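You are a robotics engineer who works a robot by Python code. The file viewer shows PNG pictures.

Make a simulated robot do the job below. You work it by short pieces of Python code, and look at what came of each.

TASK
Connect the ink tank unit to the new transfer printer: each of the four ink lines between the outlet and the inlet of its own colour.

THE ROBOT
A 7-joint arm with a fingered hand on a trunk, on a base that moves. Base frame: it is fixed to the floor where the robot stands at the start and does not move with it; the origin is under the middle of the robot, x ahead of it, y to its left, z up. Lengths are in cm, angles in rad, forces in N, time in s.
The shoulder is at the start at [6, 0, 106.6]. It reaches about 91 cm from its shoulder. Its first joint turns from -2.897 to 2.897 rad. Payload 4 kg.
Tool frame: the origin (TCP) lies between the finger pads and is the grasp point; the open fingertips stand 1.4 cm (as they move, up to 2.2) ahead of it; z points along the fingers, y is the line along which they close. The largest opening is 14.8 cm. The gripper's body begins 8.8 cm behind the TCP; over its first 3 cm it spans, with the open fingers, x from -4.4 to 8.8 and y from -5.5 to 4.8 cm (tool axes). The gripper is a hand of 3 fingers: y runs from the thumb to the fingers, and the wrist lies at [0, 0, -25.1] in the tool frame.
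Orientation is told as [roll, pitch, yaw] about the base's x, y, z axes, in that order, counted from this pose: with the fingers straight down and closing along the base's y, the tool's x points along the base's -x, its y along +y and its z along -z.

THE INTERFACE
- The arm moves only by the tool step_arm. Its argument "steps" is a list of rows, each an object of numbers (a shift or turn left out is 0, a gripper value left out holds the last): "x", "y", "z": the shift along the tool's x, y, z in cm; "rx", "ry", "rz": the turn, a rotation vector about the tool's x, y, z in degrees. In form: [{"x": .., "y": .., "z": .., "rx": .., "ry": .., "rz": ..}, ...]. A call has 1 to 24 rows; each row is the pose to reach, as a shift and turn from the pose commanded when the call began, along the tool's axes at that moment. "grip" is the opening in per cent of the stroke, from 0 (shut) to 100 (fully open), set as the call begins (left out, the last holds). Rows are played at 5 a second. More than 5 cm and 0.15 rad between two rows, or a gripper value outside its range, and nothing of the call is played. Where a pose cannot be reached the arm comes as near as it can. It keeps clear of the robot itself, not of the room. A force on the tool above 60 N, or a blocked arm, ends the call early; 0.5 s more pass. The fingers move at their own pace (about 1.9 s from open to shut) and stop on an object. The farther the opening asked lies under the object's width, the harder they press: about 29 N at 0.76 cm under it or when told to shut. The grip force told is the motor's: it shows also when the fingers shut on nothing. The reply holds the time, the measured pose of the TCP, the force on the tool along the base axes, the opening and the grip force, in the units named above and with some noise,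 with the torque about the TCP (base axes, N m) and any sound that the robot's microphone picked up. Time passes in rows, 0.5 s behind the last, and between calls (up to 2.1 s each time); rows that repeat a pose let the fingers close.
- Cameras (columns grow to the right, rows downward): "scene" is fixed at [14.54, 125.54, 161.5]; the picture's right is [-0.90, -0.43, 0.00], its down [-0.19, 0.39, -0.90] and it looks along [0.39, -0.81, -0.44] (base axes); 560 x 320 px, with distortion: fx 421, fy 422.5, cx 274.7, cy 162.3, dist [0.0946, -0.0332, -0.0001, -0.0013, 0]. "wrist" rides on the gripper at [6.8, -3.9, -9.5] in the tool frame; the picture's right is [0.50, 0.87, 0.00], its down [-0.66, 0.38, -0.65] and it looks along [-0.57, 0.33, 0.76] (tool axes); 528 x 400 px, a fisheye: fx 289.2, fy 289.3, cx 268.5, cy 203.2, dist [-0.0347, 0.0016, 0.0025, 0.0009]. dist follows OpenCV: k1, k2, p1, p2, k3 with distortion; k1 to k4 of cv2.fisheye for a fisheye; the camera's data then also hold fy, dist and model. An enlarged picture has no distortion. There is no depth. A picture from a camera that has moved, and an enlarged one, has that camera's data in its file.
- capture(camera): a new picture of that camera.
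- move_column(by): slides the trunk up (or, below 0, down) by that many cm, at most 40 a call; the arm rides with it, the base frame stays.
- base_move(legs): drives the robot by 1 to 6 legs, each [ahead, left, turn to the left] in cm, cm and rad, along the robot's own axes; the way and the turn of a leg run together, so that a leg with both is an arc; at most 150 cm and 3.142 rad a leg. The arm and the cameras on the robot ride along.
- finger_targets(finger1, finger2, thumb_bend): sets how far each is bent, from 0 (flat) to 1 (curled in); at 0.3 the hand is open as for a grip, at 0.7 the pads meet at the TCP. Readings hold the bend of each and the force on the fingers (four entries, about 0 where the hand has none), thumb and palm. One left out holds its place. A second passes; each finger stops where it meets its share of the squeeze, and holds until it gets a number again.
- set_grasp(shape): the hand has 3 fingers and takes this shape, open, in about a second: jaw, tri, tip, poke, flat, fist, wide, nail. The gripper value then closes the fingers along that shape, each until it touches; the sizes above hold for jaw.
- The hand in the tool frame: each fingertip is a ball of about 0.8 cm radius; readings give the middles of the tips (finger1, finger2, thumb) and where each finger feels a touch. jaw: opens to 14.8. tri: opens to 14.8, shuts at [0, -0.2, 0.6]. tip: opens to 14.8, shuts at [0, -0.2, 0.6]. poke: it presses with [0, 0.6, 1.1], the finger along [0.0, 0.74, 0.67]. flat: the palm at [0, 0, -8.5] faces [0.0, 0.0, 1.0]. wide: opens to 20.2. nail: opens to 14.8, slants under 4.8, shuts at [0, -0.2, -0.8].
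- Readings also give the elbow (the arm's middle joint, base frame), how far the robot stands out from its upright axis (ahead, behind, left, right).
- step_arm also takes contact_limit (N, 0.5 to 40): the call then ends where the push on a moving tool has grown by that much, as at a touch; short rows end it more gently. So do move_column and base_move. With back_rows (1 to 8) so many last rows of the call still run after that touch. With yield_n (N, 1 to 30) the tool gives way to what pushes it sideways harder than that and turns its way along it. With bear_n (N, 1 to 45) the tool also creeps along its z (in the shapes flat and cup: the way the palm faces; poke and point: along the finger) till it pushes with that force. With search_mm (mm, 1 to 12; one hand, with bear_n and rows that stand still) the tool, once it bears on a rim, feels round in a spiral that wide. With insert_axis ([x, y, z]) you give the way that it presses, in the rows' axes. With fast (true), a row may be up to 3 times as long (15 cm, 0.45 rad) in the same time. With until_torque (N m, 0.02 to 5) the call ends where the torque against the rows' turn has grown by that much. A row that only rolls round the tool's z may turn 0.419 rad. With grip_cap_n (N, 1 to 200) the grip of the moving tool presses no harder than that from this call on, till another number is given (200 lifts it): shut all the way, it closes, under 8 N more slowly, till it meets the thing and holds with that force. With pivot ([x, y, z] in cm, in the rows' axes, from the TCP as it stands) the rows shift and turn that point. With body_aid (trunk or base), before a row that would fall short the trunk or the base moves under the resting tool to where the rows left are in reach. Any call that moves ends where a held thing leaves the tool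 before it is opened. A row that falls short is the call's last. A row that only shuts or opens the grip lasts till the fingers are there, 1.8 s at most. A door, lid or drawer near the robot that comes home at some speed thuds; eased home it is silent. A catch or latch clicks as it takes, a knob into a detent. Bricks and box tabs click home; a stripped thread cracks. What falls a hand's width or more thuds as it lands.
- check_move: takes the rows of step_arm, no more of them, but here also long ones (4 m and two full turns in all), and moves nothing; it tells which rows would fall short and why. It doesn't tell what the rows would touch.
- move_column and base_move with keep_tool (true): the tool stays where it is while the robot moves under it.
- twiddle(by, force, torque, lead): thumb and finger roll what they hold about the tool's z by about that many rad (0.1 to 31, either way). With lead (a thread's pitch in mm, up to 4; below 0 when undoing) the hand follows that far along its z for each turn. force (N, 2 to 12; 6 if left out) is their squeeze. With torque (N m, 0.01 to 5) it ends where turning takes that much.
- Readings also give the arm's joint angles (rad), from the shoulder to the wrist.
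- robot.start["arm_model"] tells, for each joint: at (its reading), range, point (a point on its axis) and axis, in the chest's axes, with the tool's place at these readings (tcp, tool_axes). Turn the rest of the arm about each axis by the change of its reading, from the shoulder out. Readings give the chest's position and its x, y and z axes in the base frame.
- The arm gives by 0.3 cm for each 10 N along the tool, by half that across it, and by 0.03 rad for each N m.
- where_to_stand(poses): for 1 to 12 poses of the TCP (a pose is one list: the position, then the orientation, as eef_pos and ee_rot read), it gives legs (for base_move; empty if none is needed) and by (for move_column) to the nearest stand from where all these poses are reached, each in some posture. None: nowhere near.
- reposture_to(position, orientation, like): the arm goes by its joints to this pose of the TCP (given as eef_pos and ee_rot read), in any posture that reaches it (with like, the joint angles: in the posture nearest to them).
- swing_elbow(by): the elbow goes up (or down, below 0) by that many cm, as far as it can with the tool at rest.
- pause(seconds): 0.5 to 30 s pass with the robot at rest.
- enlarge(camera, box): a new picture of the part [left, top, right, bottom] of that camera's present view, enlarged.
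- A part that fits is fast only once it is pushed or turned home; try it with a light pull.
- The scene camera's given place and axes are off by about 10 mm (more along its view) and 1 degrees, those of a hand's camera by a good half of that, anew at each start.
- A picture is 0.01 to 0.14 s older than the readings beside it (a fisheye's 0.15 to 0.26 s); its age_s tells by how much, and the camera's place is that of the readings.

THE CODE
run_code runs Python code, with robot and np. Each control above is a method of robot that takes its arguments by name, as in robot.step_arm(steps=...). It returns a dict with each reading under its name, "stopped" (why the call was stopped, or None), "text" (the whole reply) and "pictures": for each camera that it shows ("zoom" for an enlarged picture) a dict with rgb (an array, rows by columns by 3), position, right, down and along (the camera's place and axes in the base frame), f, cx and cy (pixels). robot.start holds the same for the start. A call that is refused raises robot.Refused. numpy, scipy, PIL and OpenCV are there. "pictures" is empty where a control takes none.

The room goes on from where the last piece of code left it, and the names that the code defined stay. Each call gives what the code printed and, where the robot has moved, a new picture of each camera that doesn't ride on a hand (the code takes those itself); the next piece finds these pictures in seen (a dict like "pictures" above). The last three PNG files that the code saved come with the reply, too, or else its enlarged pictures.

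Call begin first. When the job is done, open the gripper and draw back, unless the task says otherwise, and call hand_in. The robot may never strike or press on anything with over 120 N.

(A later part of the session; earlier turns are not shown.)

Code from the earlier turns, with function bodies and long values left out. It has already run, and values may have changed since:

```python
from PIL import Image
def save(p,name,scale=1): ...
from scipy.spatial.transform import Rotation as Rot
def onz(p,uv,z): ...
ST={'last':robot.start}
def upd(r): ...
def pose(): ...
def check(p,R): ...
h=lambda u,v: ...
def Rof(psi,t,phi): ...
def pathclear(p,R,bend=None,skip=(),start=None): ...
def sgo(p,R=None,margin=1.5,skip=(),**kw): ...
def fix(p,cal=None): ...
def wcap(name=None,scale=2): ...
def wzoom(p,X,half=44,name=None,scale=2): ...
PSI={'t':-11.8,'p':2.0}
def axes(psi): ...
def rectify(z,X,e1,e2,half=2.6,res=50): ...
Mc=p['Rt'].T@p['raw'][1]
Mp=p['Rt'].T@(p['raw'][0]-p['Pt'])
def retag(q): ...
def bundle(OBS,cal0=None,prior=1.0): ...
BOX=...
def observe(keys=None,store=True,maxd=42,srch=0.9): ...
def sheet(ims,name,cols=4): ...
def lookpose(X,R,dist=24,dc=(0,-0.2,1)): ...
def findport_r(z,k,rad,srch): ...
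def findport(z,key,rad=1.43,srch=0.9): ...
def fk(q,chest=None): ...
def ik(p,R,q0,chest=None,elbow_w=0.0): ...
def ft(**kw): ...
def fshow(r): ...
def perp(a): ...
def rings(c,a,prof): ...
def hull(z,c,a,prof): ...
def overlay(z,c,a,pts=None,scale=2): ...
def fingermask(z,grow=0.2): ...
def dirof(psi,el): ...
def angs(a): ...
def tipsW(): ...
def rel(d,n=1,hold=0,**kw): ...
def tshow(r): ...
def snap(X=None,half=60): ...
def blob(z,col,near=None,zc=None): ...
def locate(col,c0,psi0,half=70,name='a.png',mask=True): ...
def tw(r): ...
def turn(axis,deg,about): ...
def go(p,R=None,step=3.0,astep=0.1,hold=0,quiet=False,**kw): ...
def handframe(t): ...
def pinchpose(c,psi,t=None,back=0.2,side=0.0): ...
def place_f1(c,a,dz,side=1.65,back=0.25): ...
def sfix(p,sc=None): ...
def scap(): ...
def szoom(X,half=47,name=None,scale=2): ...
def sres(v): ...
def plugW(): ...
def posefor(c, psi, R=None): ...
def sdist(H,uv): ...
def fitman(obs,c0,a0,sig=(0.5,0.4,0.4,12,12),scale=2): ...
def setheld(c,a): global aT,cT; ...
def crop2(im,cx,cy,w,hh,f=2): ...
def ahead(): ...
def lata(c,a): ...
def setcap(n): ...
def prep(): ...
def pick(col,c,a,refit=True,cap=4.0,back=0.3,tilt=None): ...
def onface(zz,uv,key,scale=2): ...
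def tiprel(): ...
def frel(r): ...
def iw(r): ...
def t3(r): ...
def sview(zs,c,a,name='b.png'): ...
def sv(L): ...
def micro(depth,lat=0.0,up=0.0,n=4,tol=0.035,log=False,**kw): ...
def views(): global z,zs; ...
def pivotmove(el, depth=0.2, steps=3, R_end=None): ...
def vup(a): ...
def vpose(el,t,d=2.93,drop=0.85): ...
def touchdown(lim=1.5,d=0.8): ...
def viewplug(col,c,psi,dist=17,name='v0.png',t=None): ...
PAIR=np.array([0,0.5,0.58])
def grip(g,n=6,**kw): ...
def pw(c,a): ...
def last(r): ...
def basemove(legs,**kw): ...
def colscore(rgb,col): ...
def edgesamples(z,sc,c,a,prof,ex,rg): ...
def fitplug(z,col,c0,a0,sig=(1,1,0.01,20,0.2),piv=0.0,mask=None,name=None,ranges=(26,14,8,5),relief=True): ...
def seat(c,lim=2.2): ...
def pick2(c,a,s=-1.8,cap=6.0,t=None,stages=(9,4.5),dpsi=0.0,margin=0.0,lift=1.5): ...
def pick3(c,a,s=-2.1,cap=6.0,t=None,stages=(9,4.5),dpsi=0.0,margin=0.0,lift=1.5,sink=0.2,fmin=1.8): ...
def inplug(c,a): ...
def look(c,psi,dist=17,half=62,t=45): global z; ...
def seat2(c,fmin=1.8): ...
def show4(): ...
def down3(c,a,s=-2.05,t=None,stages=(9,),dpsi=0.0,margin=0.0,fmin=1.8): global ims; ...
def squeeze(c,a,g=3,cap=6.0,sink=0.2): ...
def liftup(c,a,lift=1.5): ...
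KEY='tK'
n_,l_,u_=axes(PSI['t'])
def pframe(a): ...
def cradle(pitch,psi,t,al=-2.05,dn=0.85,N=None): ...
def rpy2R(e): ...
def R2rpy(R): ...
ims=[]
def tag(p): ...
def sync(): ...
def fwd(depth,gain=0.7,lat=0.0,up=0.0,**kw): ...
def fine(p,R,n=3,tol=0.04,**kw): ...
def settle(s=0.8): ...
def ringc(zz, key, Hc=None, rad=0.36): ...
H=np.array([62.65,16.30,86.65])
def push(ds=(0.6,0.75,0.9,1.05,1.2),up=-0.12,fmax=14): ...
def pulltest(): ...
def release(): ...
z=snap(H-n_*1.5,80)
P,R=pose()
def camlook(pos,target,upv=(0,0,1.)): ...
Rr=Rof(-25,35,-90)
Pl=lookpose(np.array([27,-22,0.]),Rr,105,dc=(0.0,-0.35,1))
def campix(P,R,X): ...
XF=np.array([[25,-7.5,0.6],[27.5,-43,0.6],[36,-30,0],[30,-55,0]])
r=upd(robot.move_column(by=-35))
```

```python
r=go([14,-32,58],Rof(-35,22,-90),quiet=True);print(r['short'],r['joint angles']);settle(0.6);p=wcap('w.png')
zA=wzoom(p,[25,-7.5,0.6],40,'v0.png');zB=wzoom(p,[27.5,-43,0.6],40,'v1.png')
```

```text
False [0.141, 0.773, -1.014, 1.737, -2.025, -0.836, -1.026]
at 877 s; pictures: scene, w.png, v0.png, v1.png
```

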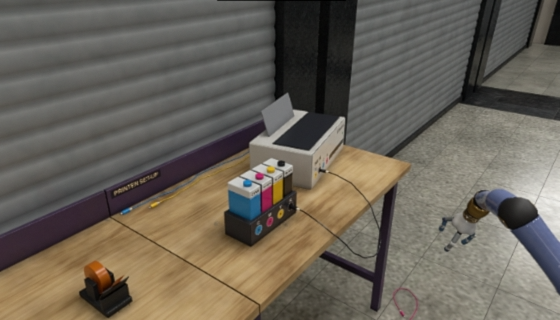

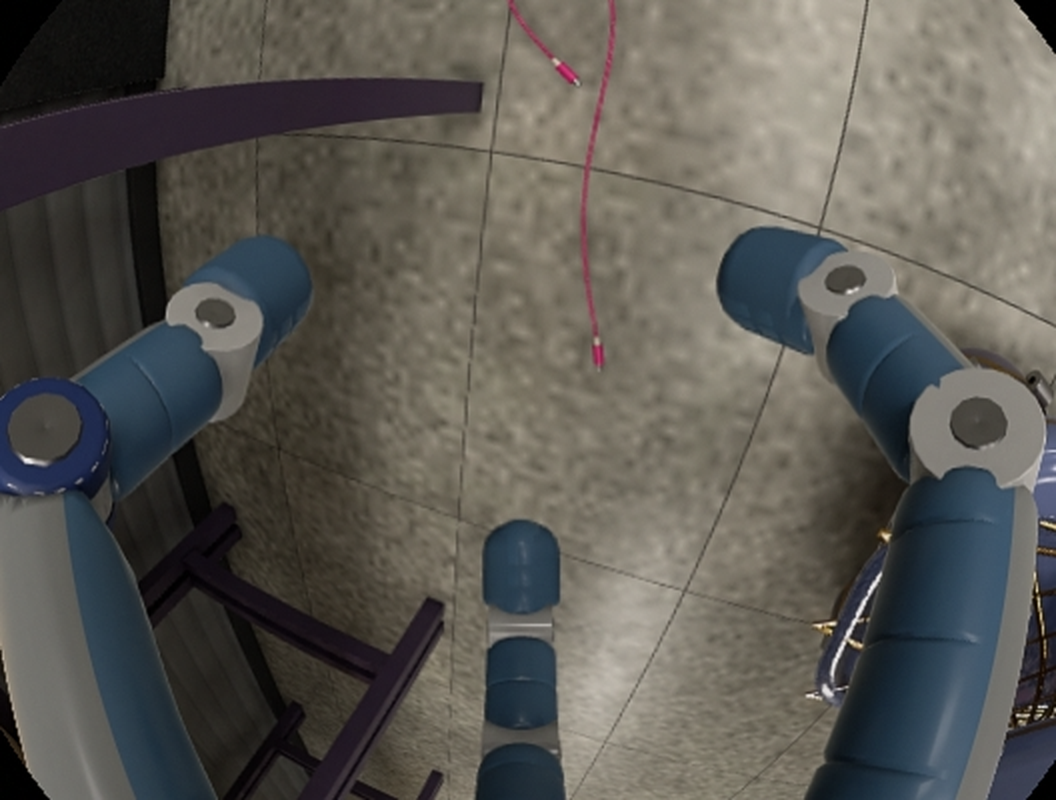

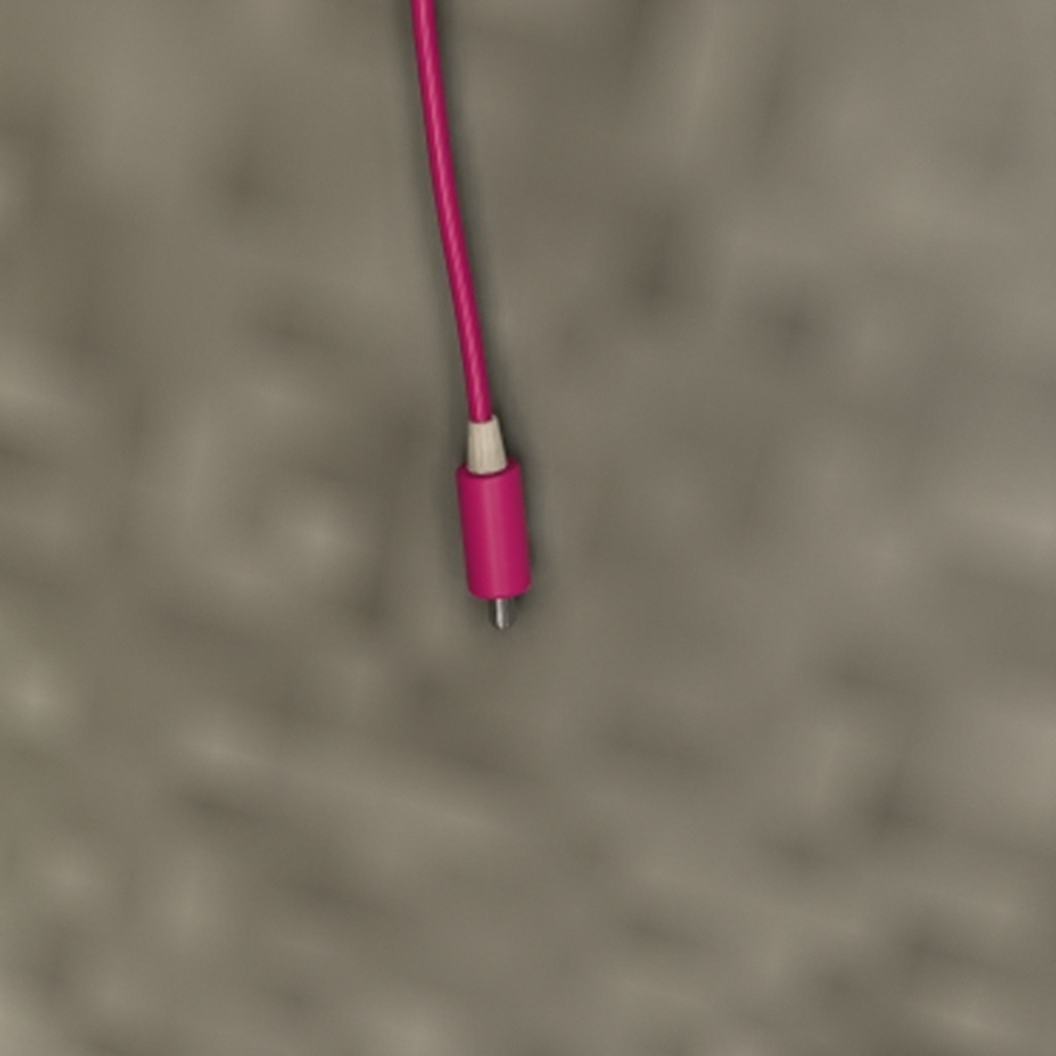

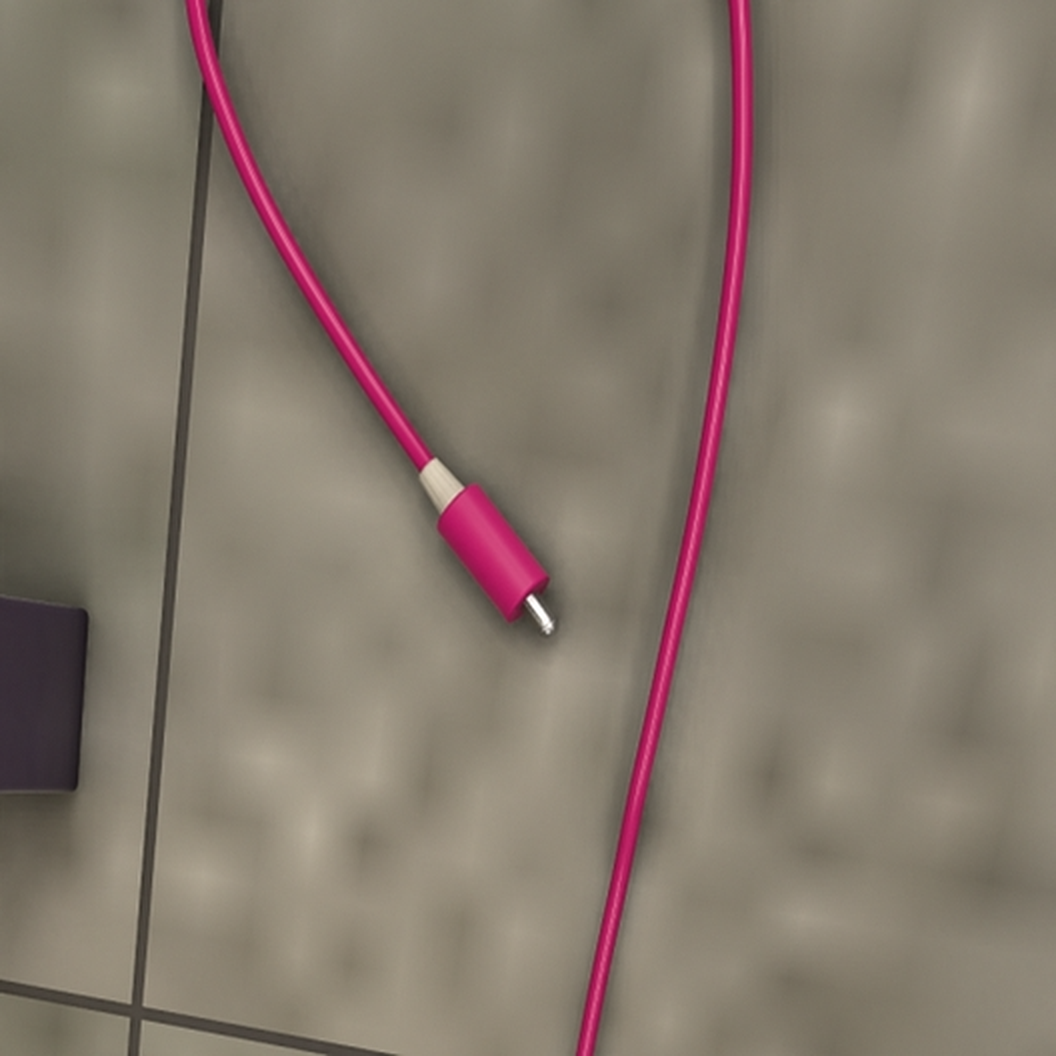

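```python
cA=onz(zA,h(495,533),0.655);cB=onz(zB,h(494,552),0.655);print(cA,cB,onz(zA,h(502,625),0.655),onz(zB,h(550,632),0.655))
z1=wzoom(p,cA,14);z2=wzoom(p,cB,14);sheet([z1['rgb'],z2['rgb']],'a.png',2)
```

```text
[25.31 -7.67  0.66] [ 27.84 -43.28   0.66] [25.18 -5.65  0.66] [ 26.53 -41.6    0.66]
at 877 s; pictures: a.png
```

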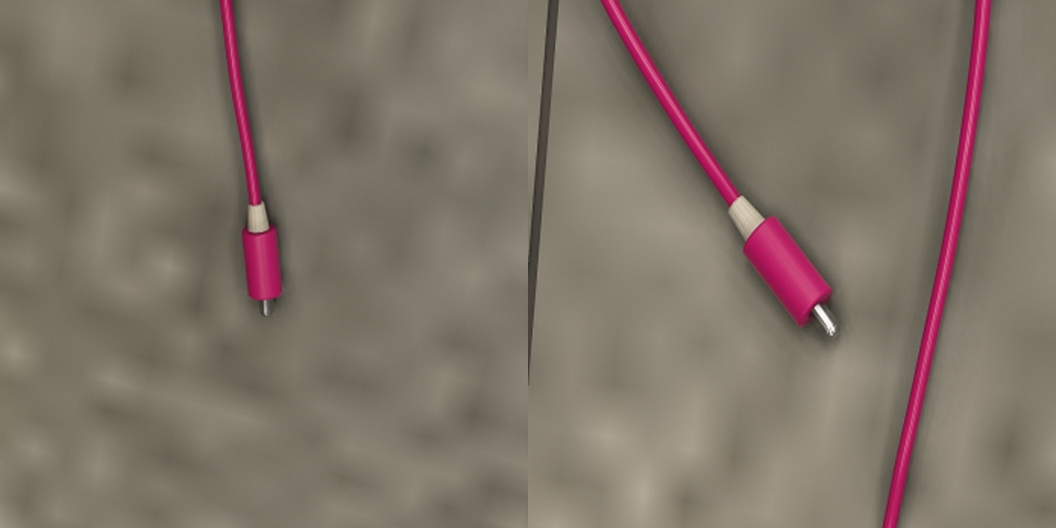

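```python
FZ=0.655;cA=np.array([25.31,-7.67,FZ]);aA=dirof(93.7,0)
def chestat(x,y,hd,zc): return (np.array([x,y,zc]),Rot.from_euler('z',hd).as_matrix())
Rp=Rof(93.7,48,-90);Pp=cA-1.95*aA+[0,0,0.2]-Rp@PAIR;q=np.array(ST['last']['joint angles'])
for b in [(-16,-28,0.3,57),(-18,-22,0.0,57),(-20,-30,0.4,57),(-14,-35,0.6,57),(-20,-15,0,57)]:
    qq,e,pts=ik(Pp,Rp,np.array([0,1.3,-0.3,1.2,-1.6,-1.0,-1.9]),chestat(*b));print(b,qq,round(e,2),pts[3],pts[5])
print(robot.where_to_stand(poses=[list(Pp)+list(R2rpy(Rp))])['text'])
```

```text
(-16, -28, 0.3, 57) [ 0.67  1.7   0.33  1.49 -2.19 -0.53 -2.95] 0.0 [ 20.85 -37.04  49.2 ] [ 26.64 -28.3   18.39]
(-18, -22, 0.0, 57) [ 0.32  1.67  0.18  1.41 -2.12 -0.7  -2.95] 0.0 [ 19.6  -31.91  49.96] [ 26.64 -28.3   18.39]
(-20, -30, 0.4, 57) [ 0.45  1.67  0.04  1.33 -1.81 -0.83 -2.95] 0.0 [ 18.61 -29.03  49.92] [ 26.64 -28.3   18.39]
(-14, -35, 0.6, 57) [ 0.96  1.75  0.45  1.53 -2.2  -0.38 -2.95] 0.0 [ 21.97 -41.54  47.75] [ 26.64 -28.3   18.39]
(-20, -15, 0, 57) [ 0.25  1.69 -0.08  1.26 -1.99 -0.98 -2.95] 0.0 [ 17.84 -23.6   49.37] [ 26.64 -28.3   18.39]
legs: [[22.5, -30.0, 0.0]]
by: -10.0
at 877 s; pictures: scene
```

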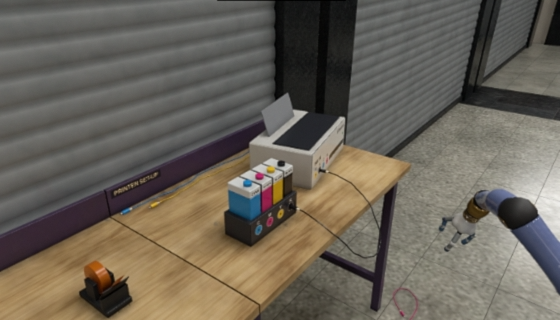

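```python
grip(16,8)
r=go([22,5,52],Rof(-5,42,-90),quiet=True);print(r['short'],r['joint angles']);q=np.array(r['joint angles'])
r=basemove([[0,-30,0]]);P,R=pose();print(P)
q=np.array(r['joint angles']);q2=q.copy();q2[4]+=np.pi;q2[5]*=-1;q2[6]+=np.pi
Pn=P+[-5,8,0];Rn=Rof(25,45,-90);q2,e,pts=ik(Pn,Rn,np.r_[q[:4],1.3,0.4,0.5]);print(q2,e)
for s in np.linspace(0,1,7):
    P_,R_,pts=fk(q+(q2-q)*s);print(round(s,2),P_)
```

```text
False [-0.675, 0.62, -0.838, 2.393, -0.614, -0.557, -2.271]
base [-31.36, -20.55, -0.008] [-31.27, -20.16, 71.72] None [22.21, -24.41, 52.17]
[ 22.21 -24.41  52.17]
[-0.56  0.56 -0.75  2.52  2.24  0.88  0.56] 0.47278911374547444
0.0 [ 22.19 -24.49  52.22]
0.17 [ 18.41 -31.89  51.52]
0.33 [ 11.73 -34.25  49.25]
0.5 [  6.37 -30.91  46.57]
0.67 [  5.61 -24.18  45.29]
0.83 [ 10.13 -18.12  46.97]
1.0 [ 17.6  -16.47  52.14]
at 885 s; pictures: scene
```

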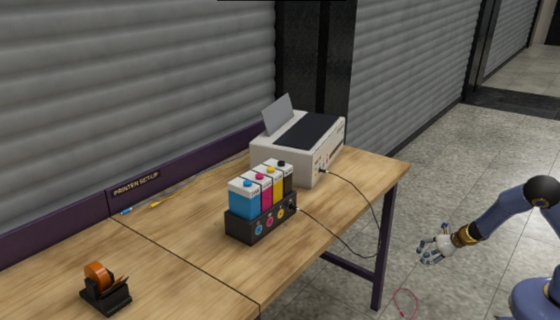

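```python
def flip(q6=0.08,show=True):
    q=np.array(ST['last']['joint angles']);qa=q.copy();qa[5]=np.sign(q[5])*q6;Pa,Ra,_=fk(qa)
    r=sgo(Pa,Ra,quiet=True);q=np.array(r['joint angles']);P,R=pose()
    q2=q.copy();q2[4]-=np.pi*np.sign(q[4]);q2[5]*=-1;q2[6]-=np.pi*np.sign(q[6]);q2,e,pts=ik(P,R,q2)
    sw=np.array([fk(q+(q2-q)*s)[0] for s in np.linspace(0,1,7)]);print('q',q,'->',q2,'sweep',sw.min(0),sw.max(0))
    assert np.abs(sw-P).max()<13
    r=upd(robot.reposture_to(position=[float(x) for x in P],orientation=[float(x) for x in R2rpy(R)],like=[float(x) for x in q2]));print(r['joint angles'],r['stopped']);return r
qa=q.copy();qa[5]=-0.08;print(fk(qa)[:2])
r=go([22,-20,50],Rof(30,35,-90),quiet=True);print(r['short'],r['joint angles'])
q=np.array(r['joint angles']);qa=q.copy();qa[5]=-0.08;print(fk(qa)[:2])
```

```text
(array([ 13.86, -32.51,  49.32]), array([[-0.29, -0.9 ,  0.33],
       [-0.91,  0.15, -0.39],
       [ 0.3 , -0.41, -0.86]]))
False [-0.429, 0.653, -0.716, 2.236, -1.309, -0.766, -2.286]
(array([ 17.75, -36.26,  48.67]), array([[ 0.28, -0.9 ,  0.33],
       [-0.84, -0.39, -0.36],
       [ 0.46, -0.18, -0.87]]))
at 887 s; pictures: scene
```

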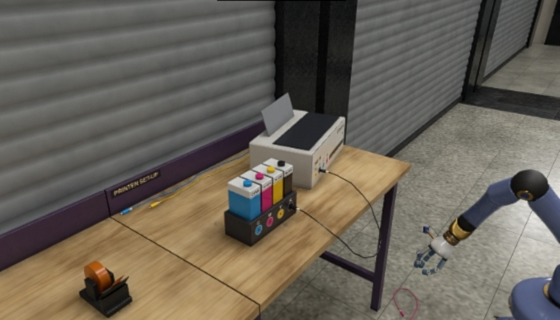

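```python
ex=np.eye(3)
BOX['legR']=(np.array([41.0,-37.7,40]),BOX['table'][1],np.array([3.0,3.0,40]))
BOX['legL']=(np.array([57.0,50,40]),BOX['table'][1],np.array([3.0,5.0,40]))
BOX['floor']=(np.array([0,0,-10.]),ex,np.array([300,300,10.]))
flip()
r=sgo([10,-12,42],Rof(75,42,-90),quiet=True);print(r['short'],r['joint angles'])
r=basemove([[12,0,0.15]],keep_tool=True)
r=upd(robot.move_column(by=-14.5));print(r['stopped'],r['eef_pos'],r['chest position'],r['joint angles'],r['trunk travel left (down, up)'])
print(check(Pp,Rp))
```

```text
q [-0.57  0.74 -0.9   2.24 -1.43 -0.22 -2.1 ] -> [-0.57  0.75 -0.9   2.24  1.72  0.22  1.03] sweep [ 15.03 -41.2   48.79] [ 18.81 -36.35  51.25]
[-0.543, 0.723, -0.862, 2.241, 1.74, 0.19, 0.998] None
False [-0.335, 0.937, -0.62, 2.297, 1.698, 1.21, 0.098]
base [-22.63, -19.99, 0.099] [-22.73, -19.73, 71.55] None [9.83, -12.24, 41.88]
None [9.78, -12.12, 27.33] [-22.75, -19.79, 57.07] [-0.206, 0.967, -0.668, 2.541, 1.74, 1.295, -0.185] [-0.6, 58.4]
every row is in reach
fingertips at the last pose, as now bent (base frame): [[27.1, -9.8, 0.5], [23.8, -10.0, 0.5], [25.3, -7.9, 2.8]]
at 900 s; pictures: scene
```

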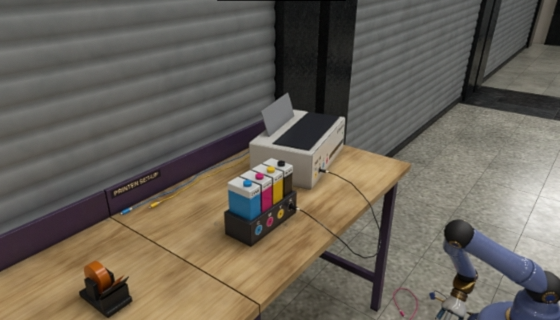

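```python
PZT=82.70;PZ=0.655
R=Rof(93.7,45,-90)
r=sgo(lookpose(cA,R,28,dc=(0,-0.27,1)),R,quiet=True);settle(0.6);print(r['short'],r['joint angles'])
c1,a1=locate('M',cA,94,half=45,name='v1.png',mask=False);zz1=snap(c1,45)
r=sgo(lookpose(c1,R,17,dc=(0.1,-0.3,1)),R,quiet=True,margin=0.5);settle(0.6)
c2,a2=locate('M',c1,94,half=62,name='v0.png',mask=False)
z=snap(c2,62);c3,a3=fitplug(z,'M',c2,a2,sig=(1,1,1,20,0.2),ranges=(8,5))
```

```text
False [0.024, 1.475, -0.588, 1.363, 1.468, 1.396, 0.293]
fit [25.18 -7.79  0.66] [95.27  0.01] dx [-0.2  -0.01  0.    4.09  0.01] n [83, 6] med 0.28
fit [25.28 -7.79  0.66] [94.58  0.01] dx [-0.17 -0.01  0.    4.07  0.01] n [96, 11] med 0.68
fit [25.32 -7.84  0.74] [94.59  0.02] dx [-0.05  0.03  0.08 -0.01  0.01] n [96, 11] med 0.72
at 905 s; pictures: scene, v1.png, v0.png
```

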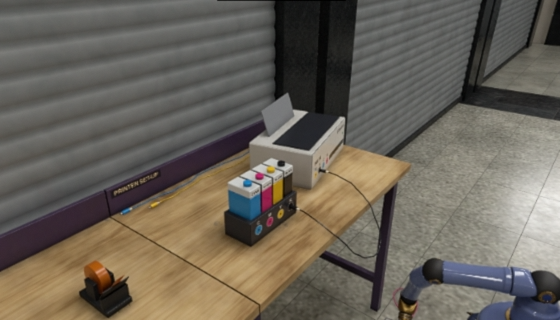

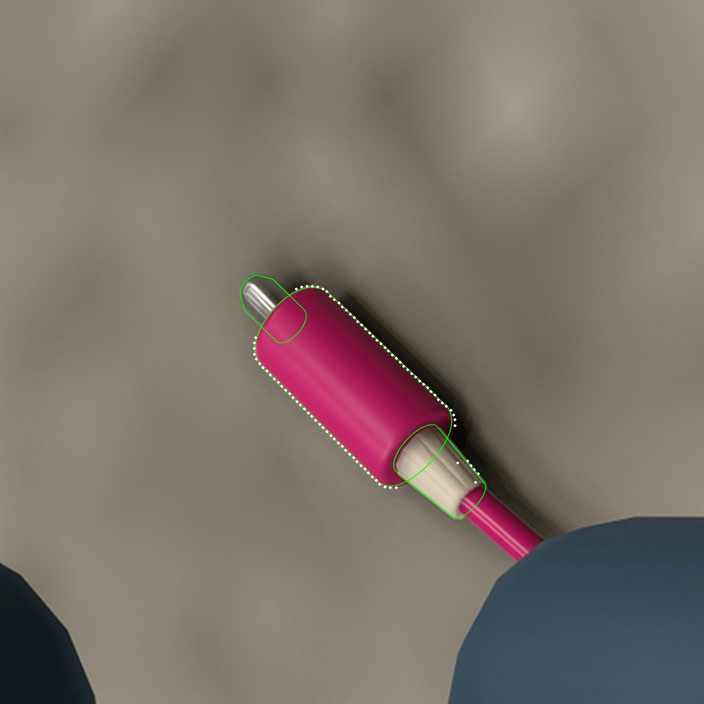

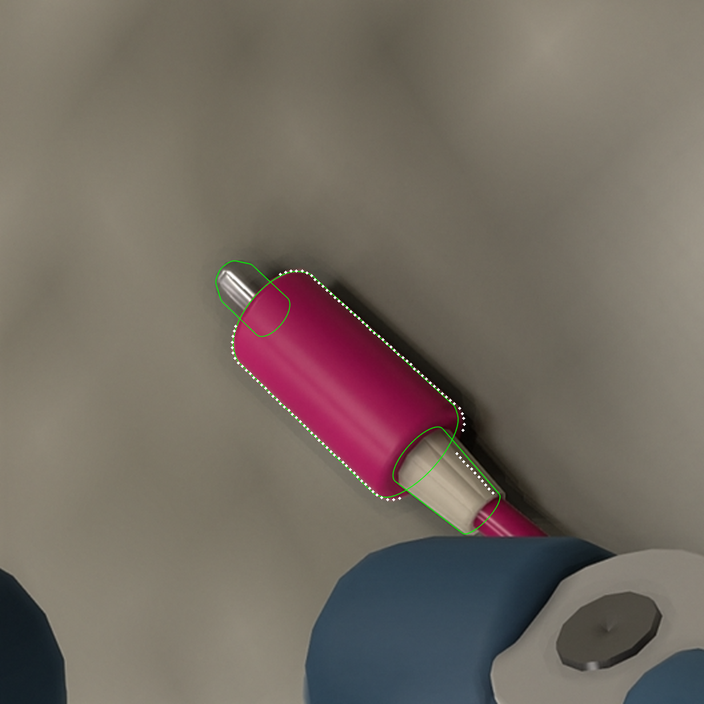

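```python
SKIP=('table','floor');cM=np.array([25.29,-7.83,0.67]);aM=dirof(94.6,0)
down3(cM,aM,s=-1.95,t=48,stages=(7,));squeeze(cM,aM,3);liftup(cM,aM,2.0)
```

```text
open 2.26 lat [-1.52  1.75  0.17] along [-2.24 -2.24 -0.28] up [0.66 0.69 2.93] ff [0.0, 0.1, 0.1] F [-0.06, -0.49, 0.06]
   open 2.24 lat [-1.66  1.76  0.11] along [-2.41 -2.42 -0.38] up [0.21 0.19 2.47] ff [1.9, 1.4, 0.0] F [0.07, 0.11, 2.6]
   open 1.13 lat [-1.01  1.08  0.14] along [-2.13 -2.19 -0.82] up [0.27 0.28 1.8 ] ff [1.8, 1.0, 0.0] F [0.2, 1.36, 2.54]
   open 0.67 lat [-0.83  1.01  0.11] along [-2.12 -2.2  -1.46] up [0.27 0.27 1.25] ff [2.9, 3.2, 3.9] F [-0.26, -0.3, 1.88]
   bend [0.7, 0.7, 0.69] 5.3 [[0.31, 0.4, 0.67], [-0.25, 0.29, 0.53], [-0.01, -0.46, 0.83]]
in hand [ 0.12 -0.82  2.3 ] [ 0.01 -0.67  0.74]
open 0.68 [[0.94, 0.24, 0.47], [-0.83, 0.33, 0.45], [-0.01, -0.77, 0.39]] ff [3.5, 3.9, 0.0] gf 6.6 [[0.23, 0.18, 0.57], [-0.29, 0.3, 0.57], None] [0.04, -0.31, -0.02] None
at 927 s; pictures: scene, a.png
```

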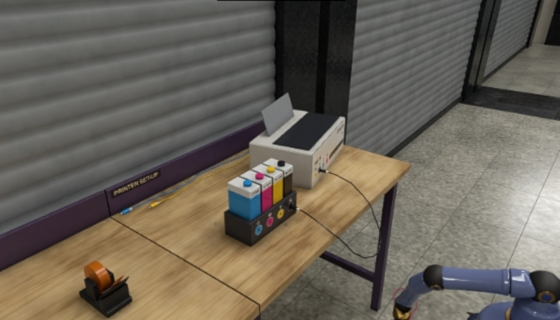

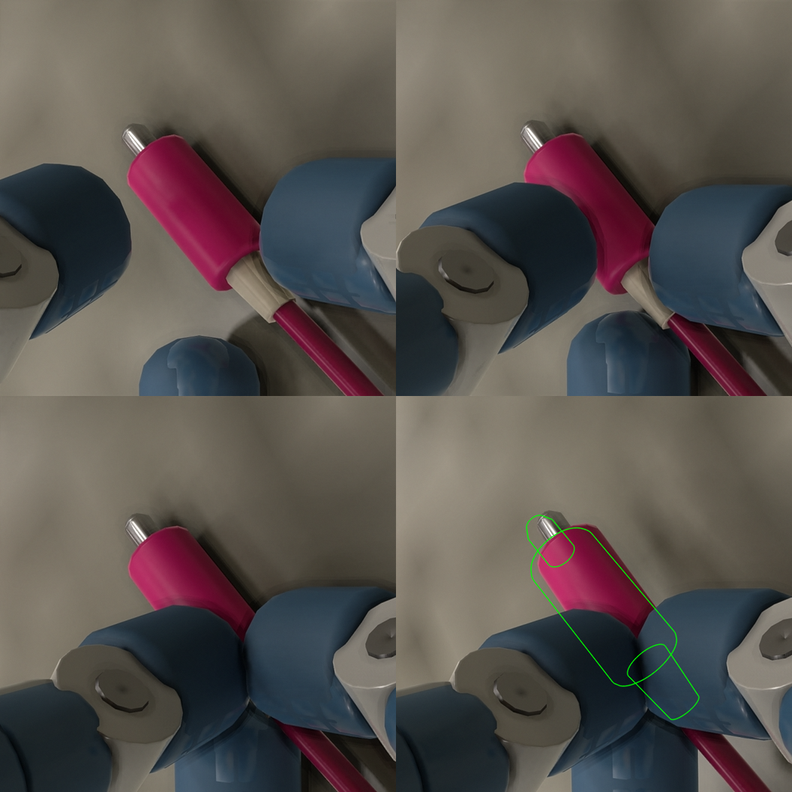

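```python
def held():
    r=ST['last'];f=r['finger forces'];print('  held?',[f[i] for i in (0,1,4)],r.get('touch'),np.round(r['eef_pos'],1),r['joint angles']);return min(f[0],f[1])>1.5
def carry(p,R,step=1.0,astep=0.04,margin=1.0,skip=()):
    for i in range(4):
        r=sgo(p,R,step=step,astep=astep,margin=margin,skip=skip,quiet=True)
        if not (r['stopped'] and 'left the tool' in r['stopped'] and held()):break
    assert held(),'lost';assert not r['short'] ,'short'
    return r
carry([24,-12,12],Rof(90,50,-90),skip=('floor',));carry([20,-16,30],Rof(65,62,-90));settle(0.4);z=snap(plugW()[0],62);Image.fromarray(overlay(z,*plugW())).resize((704,704)).save('v0.png');p=wcap('w.png')
```

```text
held? [3.3, 3.8, 0.0] [[0.26, 0.16, 0.64], [-0.36, 0.16, 0.62], None] [ 23.9 -11.7  11.8] [0.012, 1.475, -0.44, 1.588, 1.576, 1.311, 0.115]
t 933.5 pos [20.09, -15.98, 29.62] rot [-1.084, 0.004, 2.713] F [-1.1, 0.1, 0.3] open 0.49 gf 5.6 stop stopped in row 20: the held thing left the tool; the commanded pose is now the measured one
  held? [0.0, 0.0, 0.0] None [ 20.1 -16.   29.6] [0.155, 1.052, -0.504, 2.218, 1.669, 1.522, -0.028]
  held? [0.0, 0.0, 0.0] None [ 20.1 -16.   29.6] [0.155, 1.052, -0.504, 2.218, 1.669, 1.522, -0.028]
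Traceback (most recent call last):
  File "code131", line 9, in <module>
    carry([24,-12,12],Rof(90,50,-90),skip=('floor',));carry([20,-16,30],Rof(65,62,-90));settle(0.4);z=snap(plugW()[0],62);Image.fromarray(overlay(z,*plugW())).resize((704,704)).save('v0.png');p=wcap('w.png')
                                                      ~~~~~^^^^^^^^^^^^^^^^^^^^^^^^^^^^
  File "code131", line 7, in carry
    assert held(),'lost';assert not r['short'] ,'short'
           ~~~~^^
AssertionError: lost
at 934 s; pictures: scene
```

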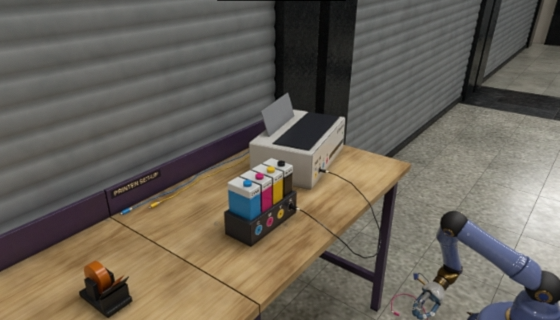

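```python
print(ST['last'].get('text'));r=settle(0.6);print(r['text']);z=snap(plugW()[0],62);Image.fromarray(overlay(z,*plugW())).resize((704,704)).save('v0.png');p=wcap('w.png')
```

```text
time_s: 933.5
eef_pos: [20.09, -15.98, 29.62]
ee_rot: [-1.084, 0.004, 2.713]
ft_force: [-1.1, 0.1, 0.3]
torque: [0.02, 0.01, 0.0]
opening: 0.49
gripper_force: 5.6
shape: tip
bend: [0.71, 0.71, 0.69]
finger forces: [0.0, 0.0, 0.0, 0.0, 0.0, 0.0]
fingertips: [[0.67, 0.38, 0.44], [-0.55, 0.2, 0.49], [-0.02, -0.82, 0.35]]
joint angles: [0.155, 1.052, -0.504, 2.218, 1.669, 1.522, -0.028]
elbow: [13.84, -22.58, 71.05]
joints allow a turn about the tool's z of: [2.967, -2.967]
trunk travel left (down, up): [-0.5, 58.5]
robot x, y, heading: [-22.64, -19.99, 0.097]
stands out: [47.2, 31.3, 31.8, 31.8]
chest position: [-22.82, -19.74, 56.88]
chest axes: [[0.9952, 0.0983, -0.0001], [-0.0983, 0.9952, 0.0], [0.0001, 0.0, 1.0]]
heard: thud
stopped in row 20: the held thing left the tool; the commanded pose is now the measured one
time_s: 934.1
eef_pos: [20.09, -15.98, 29.6]
ee_rot: [-1.082, 0.004, 2.713]
ft_force: [-0.3, 0.1, -0.7]
mean force: [0.13, 0.18, -0.05]
torque: [-0.02, -0.02, -0.01]
opening: 0.48
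gripper_force: 0.0
shape: tip
bend: [0.69, 0.69, 0.69]
finger forces: [0.0, 0.0, 0.0, 0.0, 0.0, 0.0]
fingertips: [[0.88, 0.49, 0.46], [-0.8, 0.48, 0.51], [0.02, -1.08, 0.57]]
joint angles: [0.155, 1.052, -0.504, 2.218, 1.669, 1.52, -0.028]
elbow: [13.97, -22.72, 71.0]
trunk travel left (down, up): [-0.5, 58.5]
robot x, y, heading: [-22.64, -19.99, 0.097]
stands out: [47.2, 31.3, 31.8, 31.8]
chest position: [-22.82, -19.74, 56.87]
chest axes: [[0.9952, 0.0983, -0.0001], [-0.0983, 0.9952, 0.0], [0.0001, 0.0, 1.0]]
at 934 s; pictures: scene, v0.png, w.png
```

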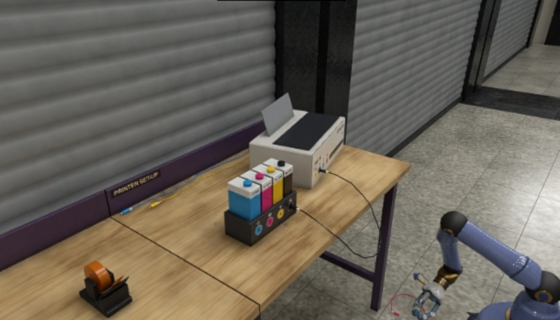

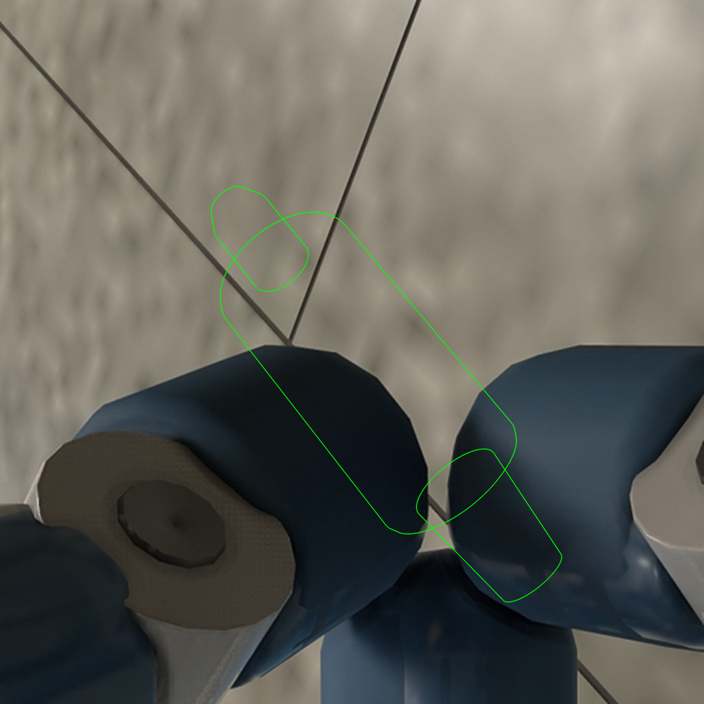

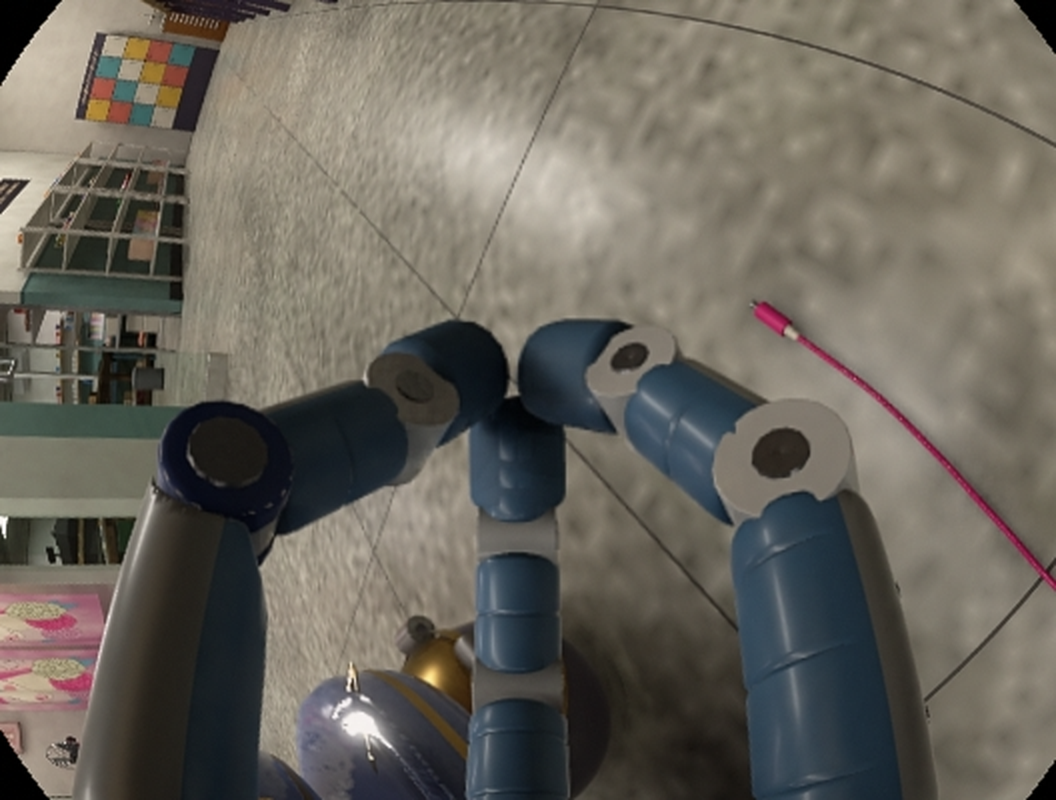

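```python
c0=onz(p,h(772,317),PZ);a0=c0-onz(p,h(800,340),PZ);a0/=np.linalg.norm(a0);print(c0,angs(a0))
setcap(200);r=upd(robot.set_grasp(shape='nail'));print(r['fingertips'],r['opening'])
outs=[]
for g in (40,30,22,16,9,3):
    r=grip(g,8);print(g,r['opening'],r['fingertips'],r['bend'])
    if g in(30,16,9,3): outs.append(snap(None,130)['rgb'])
sheet(outs,'a.png',2);r=grip(18,8)
```

```text
[23.02 -5.41  0.66] [74.64  0.  ]
[[6.79, 3.86, 0.77], [-6.81, 3.92, 0.69], [0.01, -7.93, 0.66]] 14.03
40 5.93 [[3.26, 1.88, -0.12], [-3.31, 1.93, -0.06], [0.0, -3.75, -0.1]] [0.56, 0.56, 0.46]
30 4.28 [[2.62, 1.5, -0.81], [-2.62, 1.47, -0.81], [-0.02, -2.99, -0.76]] [0.62, 0.62, 0.51]
22 3.21 [[2.12, 1.24, -0.85], [-2.1, 1.19, -0.82], [0.04, -2.55, -0.78]] [0.66, 0.66, 0.54]
16 2.25 [[1.71, 0.99, -0.82], [-1.67, 0.92, -0.78], [-0.03, -1.97, -0.79]] [0.69, 0.69, 0.57]
9 1.37 [[1.29, 0.68, -0.83], [-1.28, 0.73, -0.87], [-0.05, -1.53, -0.77]] [0.71, 0.72, 0.6]
3 0.47 [[0.94, 0.47, -0.77], [-0.88, 0.5, -0.79], [-0.01, -1.04, -0.81]] [0.73, 0.74, 0.62]
at 953 s; pictures: scene, a.png
```

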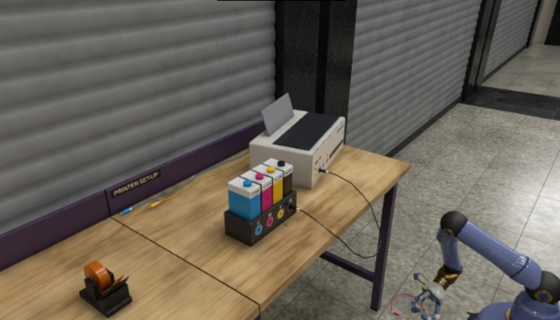

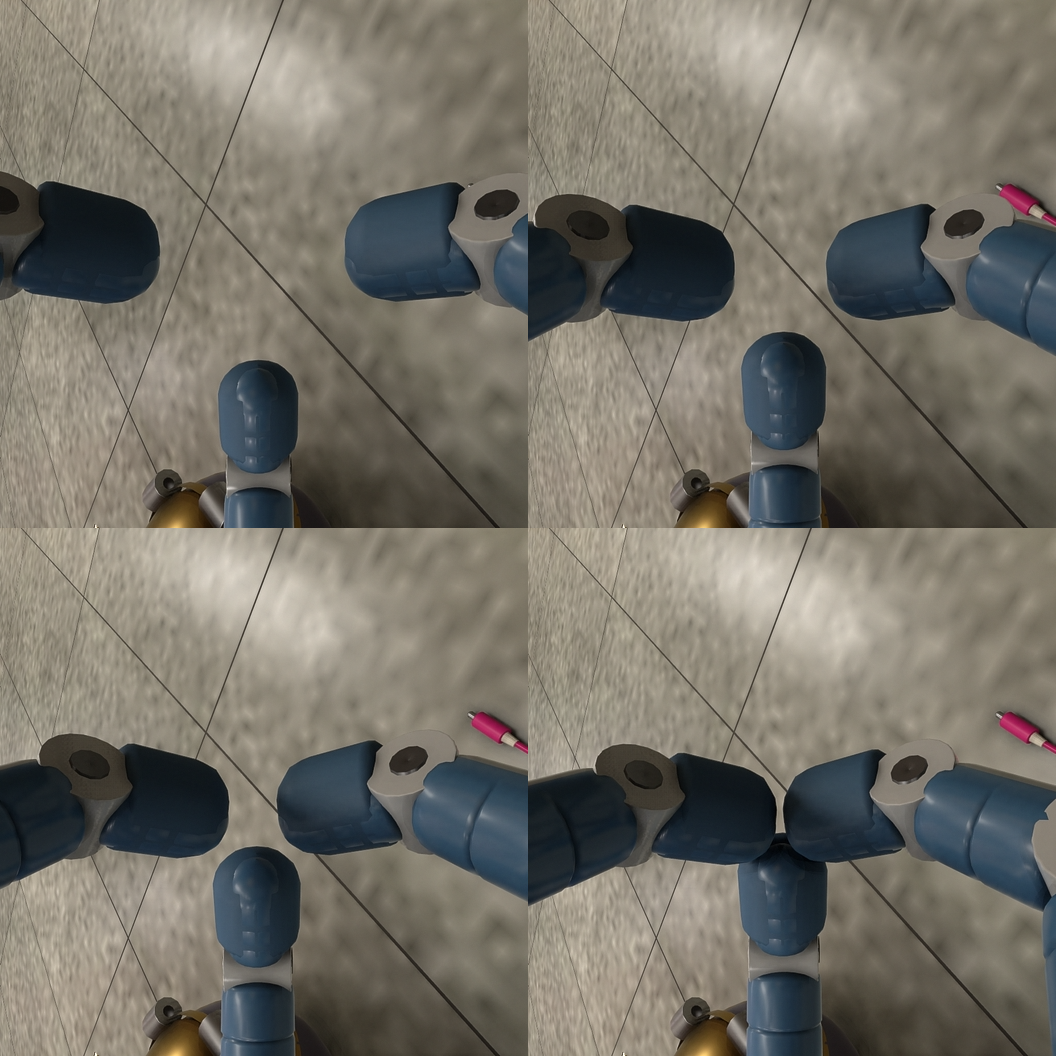

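```python
q0=np.array(ST['last']['joint angles'])
def chain(seq,q,n=6):
    P,R,_=fk(q);ch0=(np.array(ST['last']['chest position'],float),np.arctan2(ST['last']['chest axes'][0][1],ST['last']['chest axes'][0][0]))
    cp,hd=ch0
    for p1,R1,b in seq:
        p1=np.array(p1,float);cp1,hd1=(cp,hd) if b is None else (np.array([b[0],b[1],b[3]],float),b[2]);rv=Rot.from_matrix(R1@R.T).as_rotvec();worst=0
        for s in np.linspace(0,1,n+1)[1:]:
            c_=cp+(cp1-cp)*s;q,e,pts=ik(P+(p1-P)*s,Rot.from_rotvec(rv*s).as_matrix()@R,q,chestat(c_[0],c_[1],hd+(hd1-hd)*s,c_[2]));worst=max(worst,e)
        print('  ',p1,q,round(worst,2),'elbow',pts[3].round());P,R,cp,hd=p1,R1,cp1,hd1
for phi in (0,180):
    print(phi)
    chain([([23,-8,15],Rof(75,10,-45 if phi==0 else -135),None),([23,-5.4,0.4],Rof(75,0,phi),None),([22,-10,35],Rof(60,60,phi),None),([25,-10,110],Rof(20,85,phi),(-23,-20,0.1,115)),([35,-10,170],Rof(10,100,phi),None),([80,52,170],Rof(0,100,phi),(20,60,-0.2,115)),([80,55,120],Rof(10,70,phi),None),([64,45,83],Rof(35,0,phi),(12,50,-0.2,110))],q0.copy())
```

```text
0
   [23. -8. 15.] [-0.6   1.18 -0.59  1.96  1.65  0.67 -0.1 ] 0.0 elbow [ 9.  0. 67.]
   [23.  -5.4  0.4] [-0.69  1.59 -0.55  1.54  1.55  0.55 -0.48] 0.0 elbow [ 8.  3. 53.]
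   [ 22. -10.  35.] [-0.27  0.93 -0.74  2.39  1.91  1.59 -1.39] 0.0 elbow [ 11. -11.  75.]
   [ 25. -10. 110.] [-0.75  0.89 -1.    2.52  2.81  1.73 -0.88] 8.06 elbow [  3.  -1. 135.]
   [ 35. -10. 170.] [-0.85  0.89 -2.51  1.24  2.23  1.2   0.93] 5.95 elbow [ -1.  -1. 138.]
   [ 80.  52. 170.] [-0.79  0.83 -2.38  1.18  2.32  1.22  0.85] 0.0 elbow [ 46.  70. 140.]
   [ 80.  55. 120.] [-1.06  1.44 -1.95  2.26  2.46  1.7   0.17] 0.0 elbow [ 50.  82. 121.]
   [64. 45. 83.] [-0.97  1.92 -1.81  1.82  1.87  1.88  0.  ] 0.0 elbow [43. 69. 99.]
180
   [23. -8. 15.] [-0.47  1.11 -0.44  1.96  1.57  0.53  1.46] 0.0 elbow [11. -3. 69.]
   [23.  -5.4  0.4] [-0.61  1.55 -0.45  1.54  1.45  0.45  2.67] 0.0 elbow [10.  2. 54.]
   [ 22. -10.  35.] [-0.18  0.87 -0.64  2.39  1.88  1.5   1.72] 0.0 elbow [ 10. -14.  76.]
   [ 25. -10. 110.] [-0.75  0.89 -1.    2.52  2.81  1.73  2.26] 8.06 elbow [  3.  -1. 135.]
   [ 35. -10. 170.] [-2.49  0.17 -2.52  1.42  1.88  0.05  2.95] 5.96 elbow [-18. -16. 149.]
   [ 80.  52. 170.] [-2.45  0.1  -2.52  1.4   1.87  0.23  2.95] 4.51 elbow [ 27.  61. 149.]
   [ 80.  55. 120.] [-2.41 -0.09 -2.43  2.26  2.35  0.5   2.1 ] 3.22 elbow [ 31.  56. 148.]
   [64. 45. 83.] [-2.54 -1.05 -2.13  1.82  2.04 -0.97  1.68] 2.09 elbow [ 41.  29. 125.]
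at 953 s; pictures: none, as the robot has not moved
```

```python
r=sgo([23,-8,18],Rof(75,10,-45),quiet=True);R=Rof(75,0,0);r=sgo(c0+[0,0,5.5]-R@[0,-0.5,0],R,quiet=True);settle(0.6);print(r['joint angles'],r['short'])
cM,aM=locate('M',c0,75,half=62,name='v0.png',mask=True)
```

```text
[-0.693, 1.424, -0.557, 1.672, 1.447, 0.559, -0.466] False
fit [22.73 -5.43  0.66] [76.72 -0.01] dx [ 0.12 -0.01  0.    0.18 -0.01] n [108] med 0.26
at 959 s; pictures: scene, v0.png
```

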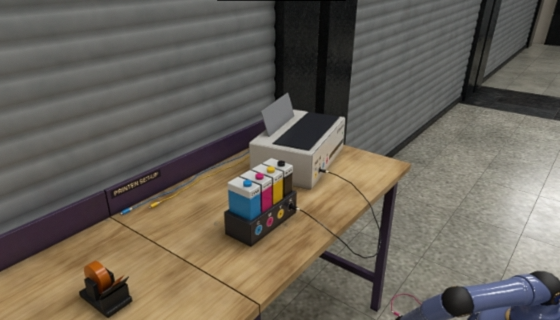

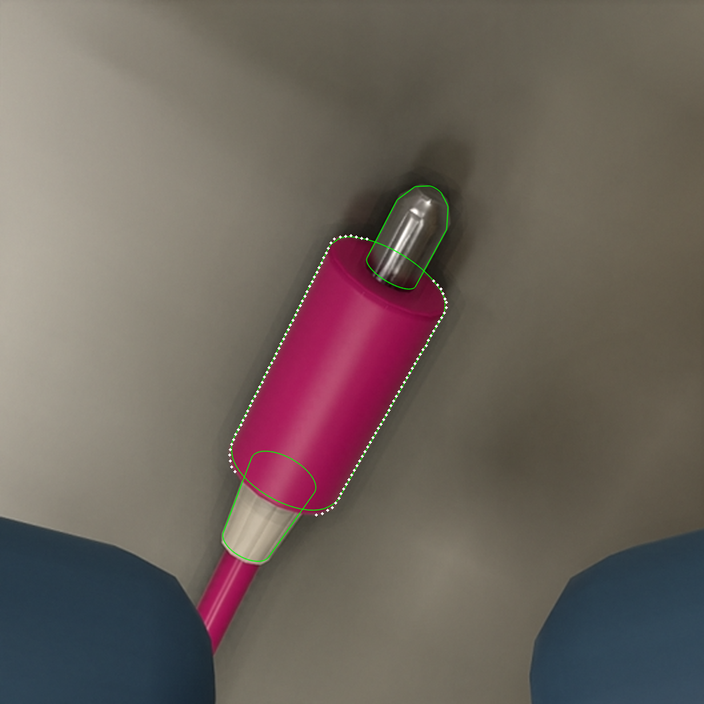

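```python
def nailpick(c,a,phi=0,cap=5.0,g0=18,t=0,lift=2.0,sx=0.0):
    global ims
    R=Rof(angs(a)[0],t,phi);P=c+a*sx-R@[0,-0.48,0];P[2]=c[2]-0.655+0.45
    setcap(200);grip(g0,5)
    sgo(P+[0,0,2.0],R,quiet=True,margin=0,skip=SKIP);fine(P+[0,0,1.0],R,tol=0.08);fine(P,R,n=2,tol=0.1,contact_limit=4.0);pw(c,a)
    ims=[snap(c,70)['rgb']]
    r=upd(robot.step_arm(steps=[{}]*10,bear_n=3.0));sync();print(r['stopped'],r['eef_pos']);pw(c,a);ims.append(snap(c,70)['rgb'])
    r=upd(robot.step_arm(steps=[{}]*10,bear_n=3.0,grip=0,grip_cap_n=cap));sync();print(r['stopped'],r['eef_pos']);pw(c,a);t3(r);ims.append(snap(c,70)['rgb'])
    setheld(c,a)
    r=rel([0,0,lift],n=max(2,int(lift/0.7)),hold=2);print(r['stopped']);t3(settle(0.5));z=snap(plugW()[0],70);ims.append(overlay(z,*plugW(),scale=1));show4()
nailpick(cM,aM)
```

```text
open 2.67 lat [-1.61 -1.76  1.49] along [ 1.93 -1.83  0.09] up [0.7  0.78 0.76] ff [0.0, 0.0, 0.1] F [-0.05, 0.23, -0.31]
None [23.3, -5.37, -0.02]
   open 2.71 lat [-1.45 -1.6   1.65] along [ 1.92 -1.84  0.08] up [0.17 0.25 0.22] ff [0.7, 1.5, 2.1] F [-0.35, 0.23, 1.51]
None [23.23, -5.25, -0.03]
   open 1.64 lat [-1.21 -1.18  1.18] along [ 1.29 -0.97  0.09] up [0.09 0.22 0.19] ff [3.7, 1.7, 6.0] F [-0.29, 0.35, 2.55]
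open 1.64 [[1.19, 0.7, -0.79], [-1.07, 0.67, -0.92], [-0.01, -1.69, -0.9]] ff [3.7, 1.7, 6.0] gf 4.3 [[0.91, 0.29, -0.63], [-1.04, -0.01, -0.86], [-0.01, -1.3, -0.66]] [-0.29, 0.35, 2.55] None
in hand [-0.1  -0.51 -0.7 ] [1. 0. 0.]
None
open 1.65 [[1.26, 0.73, -0.93], [-1.27, 0.71, -0.92], [-0.01, -1.69, -0.9]] ff [2.2, 1.2, 3.2] gf 3.4 [[1.05, 0.2, -0.87], [-1.15, 0.03, -0.82], [-0.09, -1.06, -0.93]] [0.22, 0.09, -0.16] None
at 972 s; pictures: scene, a.png
```

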